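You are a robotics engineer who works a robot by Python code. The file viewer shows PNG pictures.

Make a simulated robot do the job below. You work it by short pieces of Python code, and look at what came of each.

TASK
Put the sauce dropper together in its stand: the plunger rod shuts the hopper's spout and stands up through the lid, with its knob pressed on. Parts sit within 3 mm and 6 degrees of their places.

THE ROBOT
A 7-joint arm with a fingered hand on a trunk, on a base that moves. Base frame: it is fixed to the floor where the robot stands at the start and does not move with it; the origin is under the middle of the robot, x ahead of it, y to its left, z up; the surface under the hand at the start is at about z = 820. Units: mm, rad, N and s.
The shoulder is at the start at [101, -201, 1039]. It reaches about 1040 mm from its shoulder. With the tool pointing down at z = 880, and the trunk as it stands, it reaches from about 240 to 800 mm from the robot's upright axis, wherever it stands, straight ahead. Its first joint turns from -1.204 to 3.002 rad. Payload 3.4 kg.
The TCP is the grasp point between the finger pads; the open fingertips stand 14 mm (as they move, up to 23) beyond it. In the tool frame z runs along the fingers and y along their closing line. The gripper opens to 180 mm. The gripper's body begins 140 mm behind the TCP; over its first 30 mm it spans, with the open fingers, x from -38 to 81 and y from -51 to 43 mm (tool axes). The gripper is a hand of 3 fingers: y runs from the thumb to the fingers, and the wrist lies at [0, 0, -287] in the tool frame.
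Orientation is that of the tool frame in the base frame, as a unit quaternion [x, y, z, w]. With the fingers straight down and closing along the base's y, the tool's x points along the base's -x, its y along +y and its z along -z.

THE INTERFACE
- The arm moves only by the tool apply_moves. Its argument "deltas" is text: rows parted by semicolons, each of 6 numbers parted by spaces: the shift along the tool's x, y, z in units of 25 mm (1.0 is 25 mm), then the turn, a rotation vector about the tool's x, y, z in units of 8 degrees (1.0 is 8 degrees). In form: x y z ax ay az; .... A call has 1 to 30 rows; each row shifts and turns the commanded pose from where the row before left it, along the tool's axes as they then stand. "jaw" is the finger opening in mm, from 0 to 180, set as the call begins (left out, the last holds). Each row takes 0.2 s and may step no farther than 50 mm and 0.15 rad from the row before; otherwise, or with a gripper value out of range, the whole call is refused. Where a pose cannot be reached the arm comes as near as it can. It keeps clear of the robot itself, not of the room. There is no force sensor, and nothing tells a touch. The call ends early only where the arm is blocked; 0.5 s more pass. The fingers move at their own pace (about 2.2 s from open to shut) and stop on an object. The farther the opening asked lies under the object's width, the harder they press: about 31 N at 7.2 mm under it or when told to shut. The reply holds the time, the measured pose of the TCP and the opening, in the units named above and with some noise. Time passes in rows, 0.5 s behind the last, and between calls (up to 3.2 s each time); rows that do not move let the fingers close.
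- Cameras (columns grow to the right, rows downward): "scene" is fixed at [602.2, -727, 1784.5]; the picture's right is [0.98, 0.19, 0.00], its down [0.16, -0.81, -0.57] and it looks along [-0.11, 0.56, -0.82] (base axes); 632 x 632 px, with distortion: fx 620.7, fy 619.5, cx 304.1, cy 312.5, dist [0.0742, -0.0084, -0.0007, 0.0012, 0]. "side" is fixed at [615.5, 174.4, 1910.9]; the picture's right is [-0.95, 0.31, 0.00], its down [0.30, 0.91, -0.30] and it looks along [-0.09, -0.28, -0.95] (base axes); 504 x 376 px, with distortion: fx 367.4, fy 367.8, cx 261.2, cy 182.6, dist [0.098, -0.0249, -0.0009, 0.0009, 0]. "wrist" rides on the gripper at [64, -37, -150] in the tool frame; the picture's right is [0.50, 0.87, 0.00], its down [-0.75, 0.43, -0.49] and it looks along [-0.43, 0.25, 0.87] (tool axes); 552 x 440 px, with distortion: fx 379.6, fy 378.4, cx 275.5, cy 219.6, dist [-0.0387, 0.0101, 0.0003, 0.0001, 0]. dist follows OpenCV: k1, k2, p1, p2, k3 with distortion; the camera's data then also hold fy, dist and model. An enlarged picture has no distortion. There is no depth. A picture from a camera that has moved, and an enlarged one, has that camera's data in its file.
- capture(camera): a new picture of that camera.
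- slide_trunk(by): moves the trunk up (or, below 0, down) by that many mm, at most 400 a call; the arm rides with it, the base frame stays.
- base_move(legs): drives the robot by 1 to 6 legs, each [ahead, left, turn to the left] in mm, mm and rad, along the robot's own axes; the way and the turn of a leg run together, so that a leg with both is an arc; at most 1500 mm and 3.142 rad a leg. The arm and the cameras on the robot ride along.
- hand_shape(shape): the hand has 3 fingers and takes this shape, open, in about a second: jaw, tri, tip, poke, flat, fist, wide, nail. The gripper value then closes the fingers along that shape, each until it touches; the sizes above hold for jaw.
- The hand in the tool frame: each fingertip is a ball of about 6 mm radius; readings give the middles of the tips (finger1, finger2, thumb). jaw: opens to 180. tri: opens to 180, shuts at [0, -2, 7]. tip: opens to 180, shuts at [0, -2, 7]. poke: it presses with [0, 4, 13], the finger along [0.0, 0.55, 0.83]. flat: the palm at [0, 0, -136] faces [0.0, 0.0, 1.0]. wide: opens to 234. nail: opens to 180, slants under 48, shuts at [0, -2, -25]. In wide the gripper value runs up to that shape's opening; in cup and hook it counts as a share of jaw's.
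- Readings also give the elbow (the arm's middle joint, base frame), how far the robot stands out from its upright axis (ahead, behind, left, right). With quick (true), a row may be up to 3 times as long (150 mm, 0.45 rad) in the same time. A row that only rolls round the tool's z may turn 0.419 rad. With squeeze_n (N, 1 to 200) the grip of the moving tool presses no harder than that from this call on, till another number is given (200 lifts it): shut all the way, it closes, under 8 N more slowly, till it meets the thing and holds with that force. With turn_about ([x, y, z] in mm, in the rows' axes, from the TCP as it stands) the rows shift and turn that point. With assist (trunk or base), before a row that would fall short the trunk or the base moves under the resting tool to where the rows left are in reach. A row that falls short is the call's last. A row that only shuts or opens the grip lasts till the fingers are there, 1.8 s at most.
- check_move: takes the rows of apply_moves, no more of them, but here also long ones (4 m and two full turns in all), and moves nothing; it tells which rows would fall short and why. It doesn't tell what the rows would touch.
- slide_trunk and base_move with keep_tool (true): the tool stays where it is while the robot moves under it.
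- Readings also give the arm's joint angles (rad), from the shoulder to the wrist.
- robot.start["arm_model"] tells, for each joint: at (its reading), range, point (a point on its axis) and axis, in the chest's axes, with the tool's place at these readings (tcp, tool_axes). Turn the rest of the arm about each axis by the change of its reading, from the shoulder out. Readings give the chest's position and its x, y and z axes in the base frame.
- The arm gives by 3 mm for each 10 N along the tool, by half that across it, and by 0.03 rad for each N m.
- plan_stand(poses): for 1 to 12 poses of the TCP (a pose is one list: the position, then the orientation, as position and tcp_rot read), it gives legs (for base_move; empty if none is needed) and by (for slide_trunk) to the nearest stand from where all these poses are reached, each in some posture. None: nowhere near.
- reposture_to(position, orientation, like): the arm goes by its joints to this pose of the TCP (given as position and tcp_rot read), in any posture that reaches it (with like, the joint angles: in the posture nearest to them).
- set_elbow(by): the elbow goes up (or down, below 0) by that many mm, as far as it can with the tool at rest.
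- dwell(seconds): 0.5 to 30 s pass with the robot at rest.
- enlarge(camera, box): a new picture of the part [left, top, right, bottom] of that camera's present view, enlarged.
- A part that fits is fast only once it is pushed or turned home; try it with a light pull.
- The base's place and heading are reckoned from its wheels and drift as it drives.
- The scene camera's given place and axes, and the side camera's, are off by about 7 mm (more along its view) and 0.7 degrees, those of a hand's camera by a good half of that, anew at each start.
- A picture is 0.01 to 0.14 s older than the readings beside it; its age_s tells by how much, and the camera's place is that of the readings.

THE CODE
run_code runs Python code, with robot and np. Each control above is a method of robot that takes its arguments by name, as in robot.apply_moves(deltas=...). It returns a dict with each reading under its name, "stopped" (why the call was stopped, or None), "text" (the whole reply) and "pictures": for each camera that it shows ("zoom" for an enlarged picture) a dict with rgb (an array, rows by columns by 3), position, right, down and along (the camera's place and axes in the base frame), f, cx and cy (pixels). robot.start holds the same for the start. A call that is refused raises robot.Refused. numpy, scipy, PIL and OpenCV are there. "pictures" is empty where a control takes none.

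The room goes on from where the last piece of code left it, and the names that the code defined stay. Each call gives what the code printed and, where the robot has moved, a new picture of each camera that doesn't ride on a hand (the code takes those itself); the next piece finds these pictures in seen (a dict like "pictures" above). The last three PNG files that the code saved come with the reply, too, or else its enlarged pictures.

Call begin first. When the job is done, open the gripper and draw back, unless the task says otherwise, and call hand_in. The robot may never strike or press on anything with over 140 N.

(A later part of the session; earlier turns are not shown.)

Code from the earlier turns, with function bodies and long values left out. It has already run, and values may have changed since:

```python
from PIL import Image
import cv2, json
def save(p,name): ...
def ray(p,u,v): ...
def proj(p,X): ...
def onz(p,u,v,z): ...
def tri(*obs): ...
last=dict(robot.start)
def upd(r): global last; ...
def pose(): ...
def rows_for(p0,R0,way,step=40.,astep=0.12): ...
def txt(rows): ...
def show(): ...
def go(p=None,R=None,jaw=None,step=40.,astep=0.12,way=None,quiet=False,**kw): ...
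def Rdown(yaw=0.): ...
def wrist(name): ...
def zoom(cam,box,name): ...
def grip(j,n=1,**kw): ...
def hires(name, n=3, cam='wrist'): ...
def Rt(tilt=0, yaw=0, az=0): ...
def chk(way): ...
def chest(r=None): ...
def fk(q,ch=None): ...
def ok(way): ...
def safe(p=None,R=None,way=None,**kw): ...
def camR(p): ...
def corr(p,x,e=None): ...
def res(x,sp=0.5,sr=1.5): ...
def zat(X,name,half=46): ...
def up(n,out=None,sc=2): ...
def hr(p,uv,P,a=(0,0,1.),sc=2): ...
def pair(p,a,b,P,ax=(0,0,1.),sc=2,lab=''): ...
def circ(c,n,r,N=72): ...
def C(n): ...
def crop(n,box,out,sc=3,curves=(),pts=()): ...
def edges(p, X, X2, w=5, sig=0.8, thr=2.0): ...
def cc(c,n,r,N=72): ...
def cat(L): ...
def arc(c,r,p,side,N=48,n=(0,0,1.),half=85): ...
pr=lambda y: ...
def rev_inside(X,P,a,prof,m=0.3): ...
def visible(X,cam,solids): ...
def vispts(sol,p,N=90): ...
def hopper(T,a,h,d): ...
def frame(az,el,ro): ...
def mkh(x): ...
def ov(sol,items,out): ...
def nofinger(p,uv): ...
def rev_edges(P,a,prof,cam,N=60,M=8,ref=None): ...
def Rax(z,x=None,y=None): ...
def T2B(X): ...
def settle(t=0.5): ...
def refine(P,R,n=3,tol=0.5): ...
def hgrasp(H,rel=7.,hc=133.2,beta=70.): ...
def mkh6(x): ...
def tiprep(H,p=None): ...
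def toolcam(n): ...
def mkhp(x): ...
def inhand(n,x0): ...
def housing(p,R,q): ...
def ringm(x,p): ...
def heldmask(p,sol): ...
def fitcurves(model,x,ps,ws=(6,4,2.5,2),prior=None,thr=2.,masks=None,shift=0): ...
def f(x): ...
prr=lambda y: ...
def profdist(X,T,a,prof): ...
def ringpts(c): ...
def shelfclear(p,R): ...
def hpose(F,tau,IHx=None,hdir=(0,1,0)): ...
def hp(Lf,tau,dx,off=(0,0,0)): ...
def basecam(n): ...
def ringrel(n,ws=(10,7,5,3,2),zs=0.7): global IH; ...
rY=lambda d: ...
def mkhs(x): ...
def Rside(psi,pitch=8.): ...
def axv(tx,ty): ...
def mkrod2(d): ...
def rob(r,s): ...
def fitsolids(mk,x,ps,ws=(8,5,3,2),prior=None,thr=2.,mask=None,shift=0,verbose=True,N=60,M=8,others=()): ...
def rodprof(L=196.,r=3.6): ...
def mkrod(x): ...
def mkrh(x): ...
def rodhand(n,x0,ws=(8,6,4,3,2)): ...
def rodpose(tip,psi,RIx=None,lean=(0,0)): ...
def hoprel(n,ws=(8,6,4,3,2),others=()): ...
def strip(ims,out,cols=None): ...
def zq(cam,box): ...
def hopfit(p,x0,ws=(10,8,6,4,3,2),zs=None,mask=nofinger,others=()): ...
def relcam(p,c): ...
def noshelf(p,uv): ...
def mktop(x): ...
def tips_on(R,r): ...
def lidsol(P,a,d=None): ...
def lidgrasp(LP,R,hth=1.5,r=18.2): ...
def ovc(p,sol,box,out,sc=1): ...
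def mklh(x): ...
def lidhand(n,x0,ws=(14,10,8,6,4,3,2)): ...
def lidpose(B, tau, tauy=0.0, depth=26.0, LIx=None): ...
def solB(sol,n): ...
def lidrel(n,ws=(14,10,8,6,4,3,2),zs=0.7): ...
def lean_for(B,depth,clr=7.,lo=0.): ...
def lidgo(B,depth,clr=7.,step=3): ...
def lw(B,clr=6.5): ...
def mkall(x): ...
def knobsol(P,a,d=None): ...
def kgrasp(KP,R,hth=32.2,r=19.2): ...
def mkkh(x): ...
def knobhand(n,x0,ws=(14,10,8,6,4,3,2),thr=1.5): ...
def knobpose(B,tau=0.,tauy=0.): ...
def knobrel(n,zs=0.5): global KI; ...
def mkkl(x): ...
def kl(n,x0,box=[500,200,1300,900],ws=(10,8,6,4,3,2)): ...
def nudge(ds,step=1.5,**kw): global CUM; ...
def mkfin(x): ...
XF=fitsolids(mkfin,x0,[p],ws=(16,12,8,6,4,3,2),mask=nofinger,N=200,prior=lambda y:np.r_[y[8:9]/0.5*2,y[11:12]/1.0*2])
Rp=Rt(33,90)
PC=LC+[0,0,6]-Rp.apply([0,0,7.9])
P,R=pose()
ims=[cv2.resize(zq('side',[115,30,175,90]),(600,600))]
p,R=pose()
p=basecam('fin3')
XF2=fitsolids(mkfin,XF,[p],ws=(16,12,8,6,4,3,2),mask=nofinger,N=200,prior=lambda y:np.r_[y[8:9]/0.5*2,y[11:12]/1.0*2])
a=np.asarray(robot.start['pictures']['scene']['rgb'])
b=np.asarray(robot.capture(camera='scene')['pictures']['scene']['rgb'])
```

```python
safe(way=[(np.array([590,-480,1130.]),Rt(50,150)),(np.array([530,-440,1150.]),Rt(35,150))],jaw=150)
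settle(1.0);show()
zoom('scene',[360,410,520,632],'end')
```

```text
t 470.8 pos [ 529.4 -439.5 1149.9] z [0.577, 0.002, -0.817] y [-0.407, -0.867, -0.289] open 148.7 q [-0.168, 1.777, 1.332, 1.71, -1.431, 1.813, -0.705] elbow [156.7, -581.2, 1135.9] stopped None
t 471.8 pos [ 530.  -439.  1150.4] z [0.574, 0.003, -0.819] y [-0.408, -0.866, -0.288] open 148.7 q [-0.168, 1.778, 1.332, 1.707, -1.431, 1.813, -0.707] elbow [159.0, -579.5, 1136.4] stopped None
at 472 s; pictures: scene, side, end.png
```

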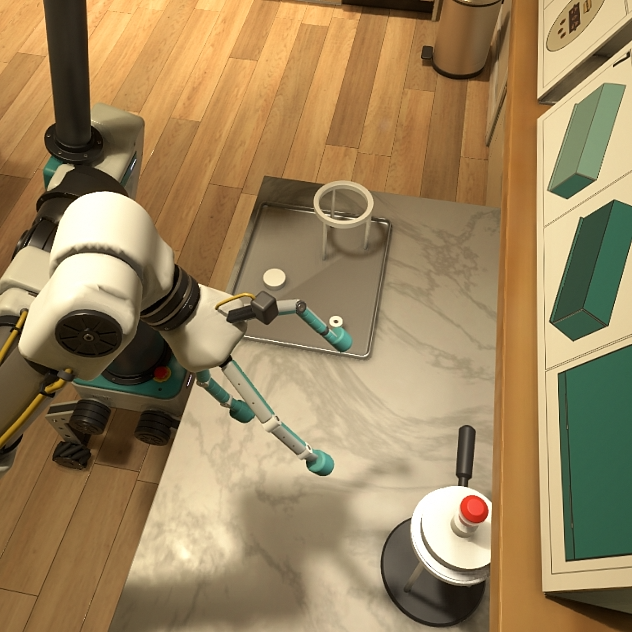

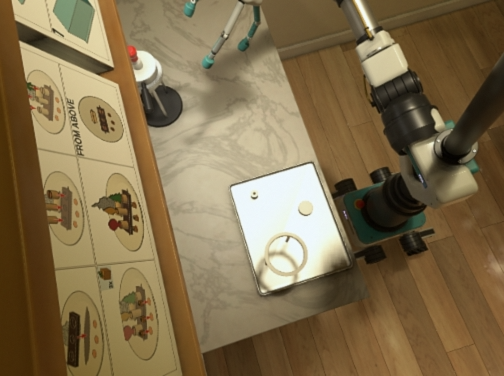

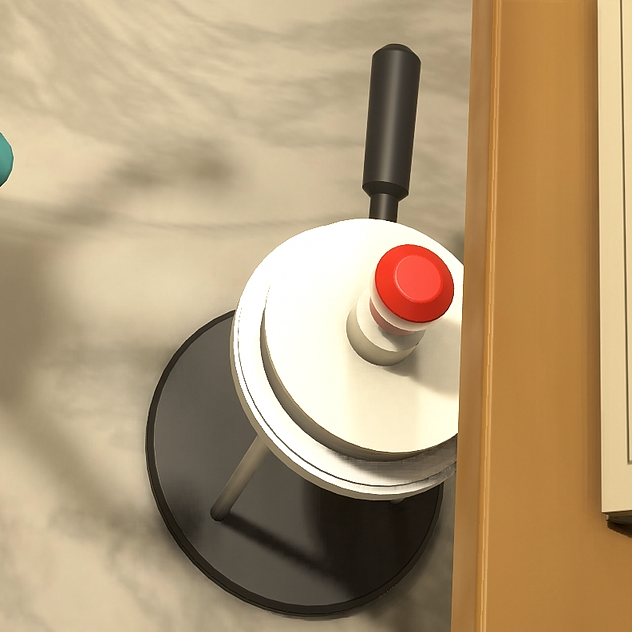

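Request:
hand_in()

```text
Handed in.
```

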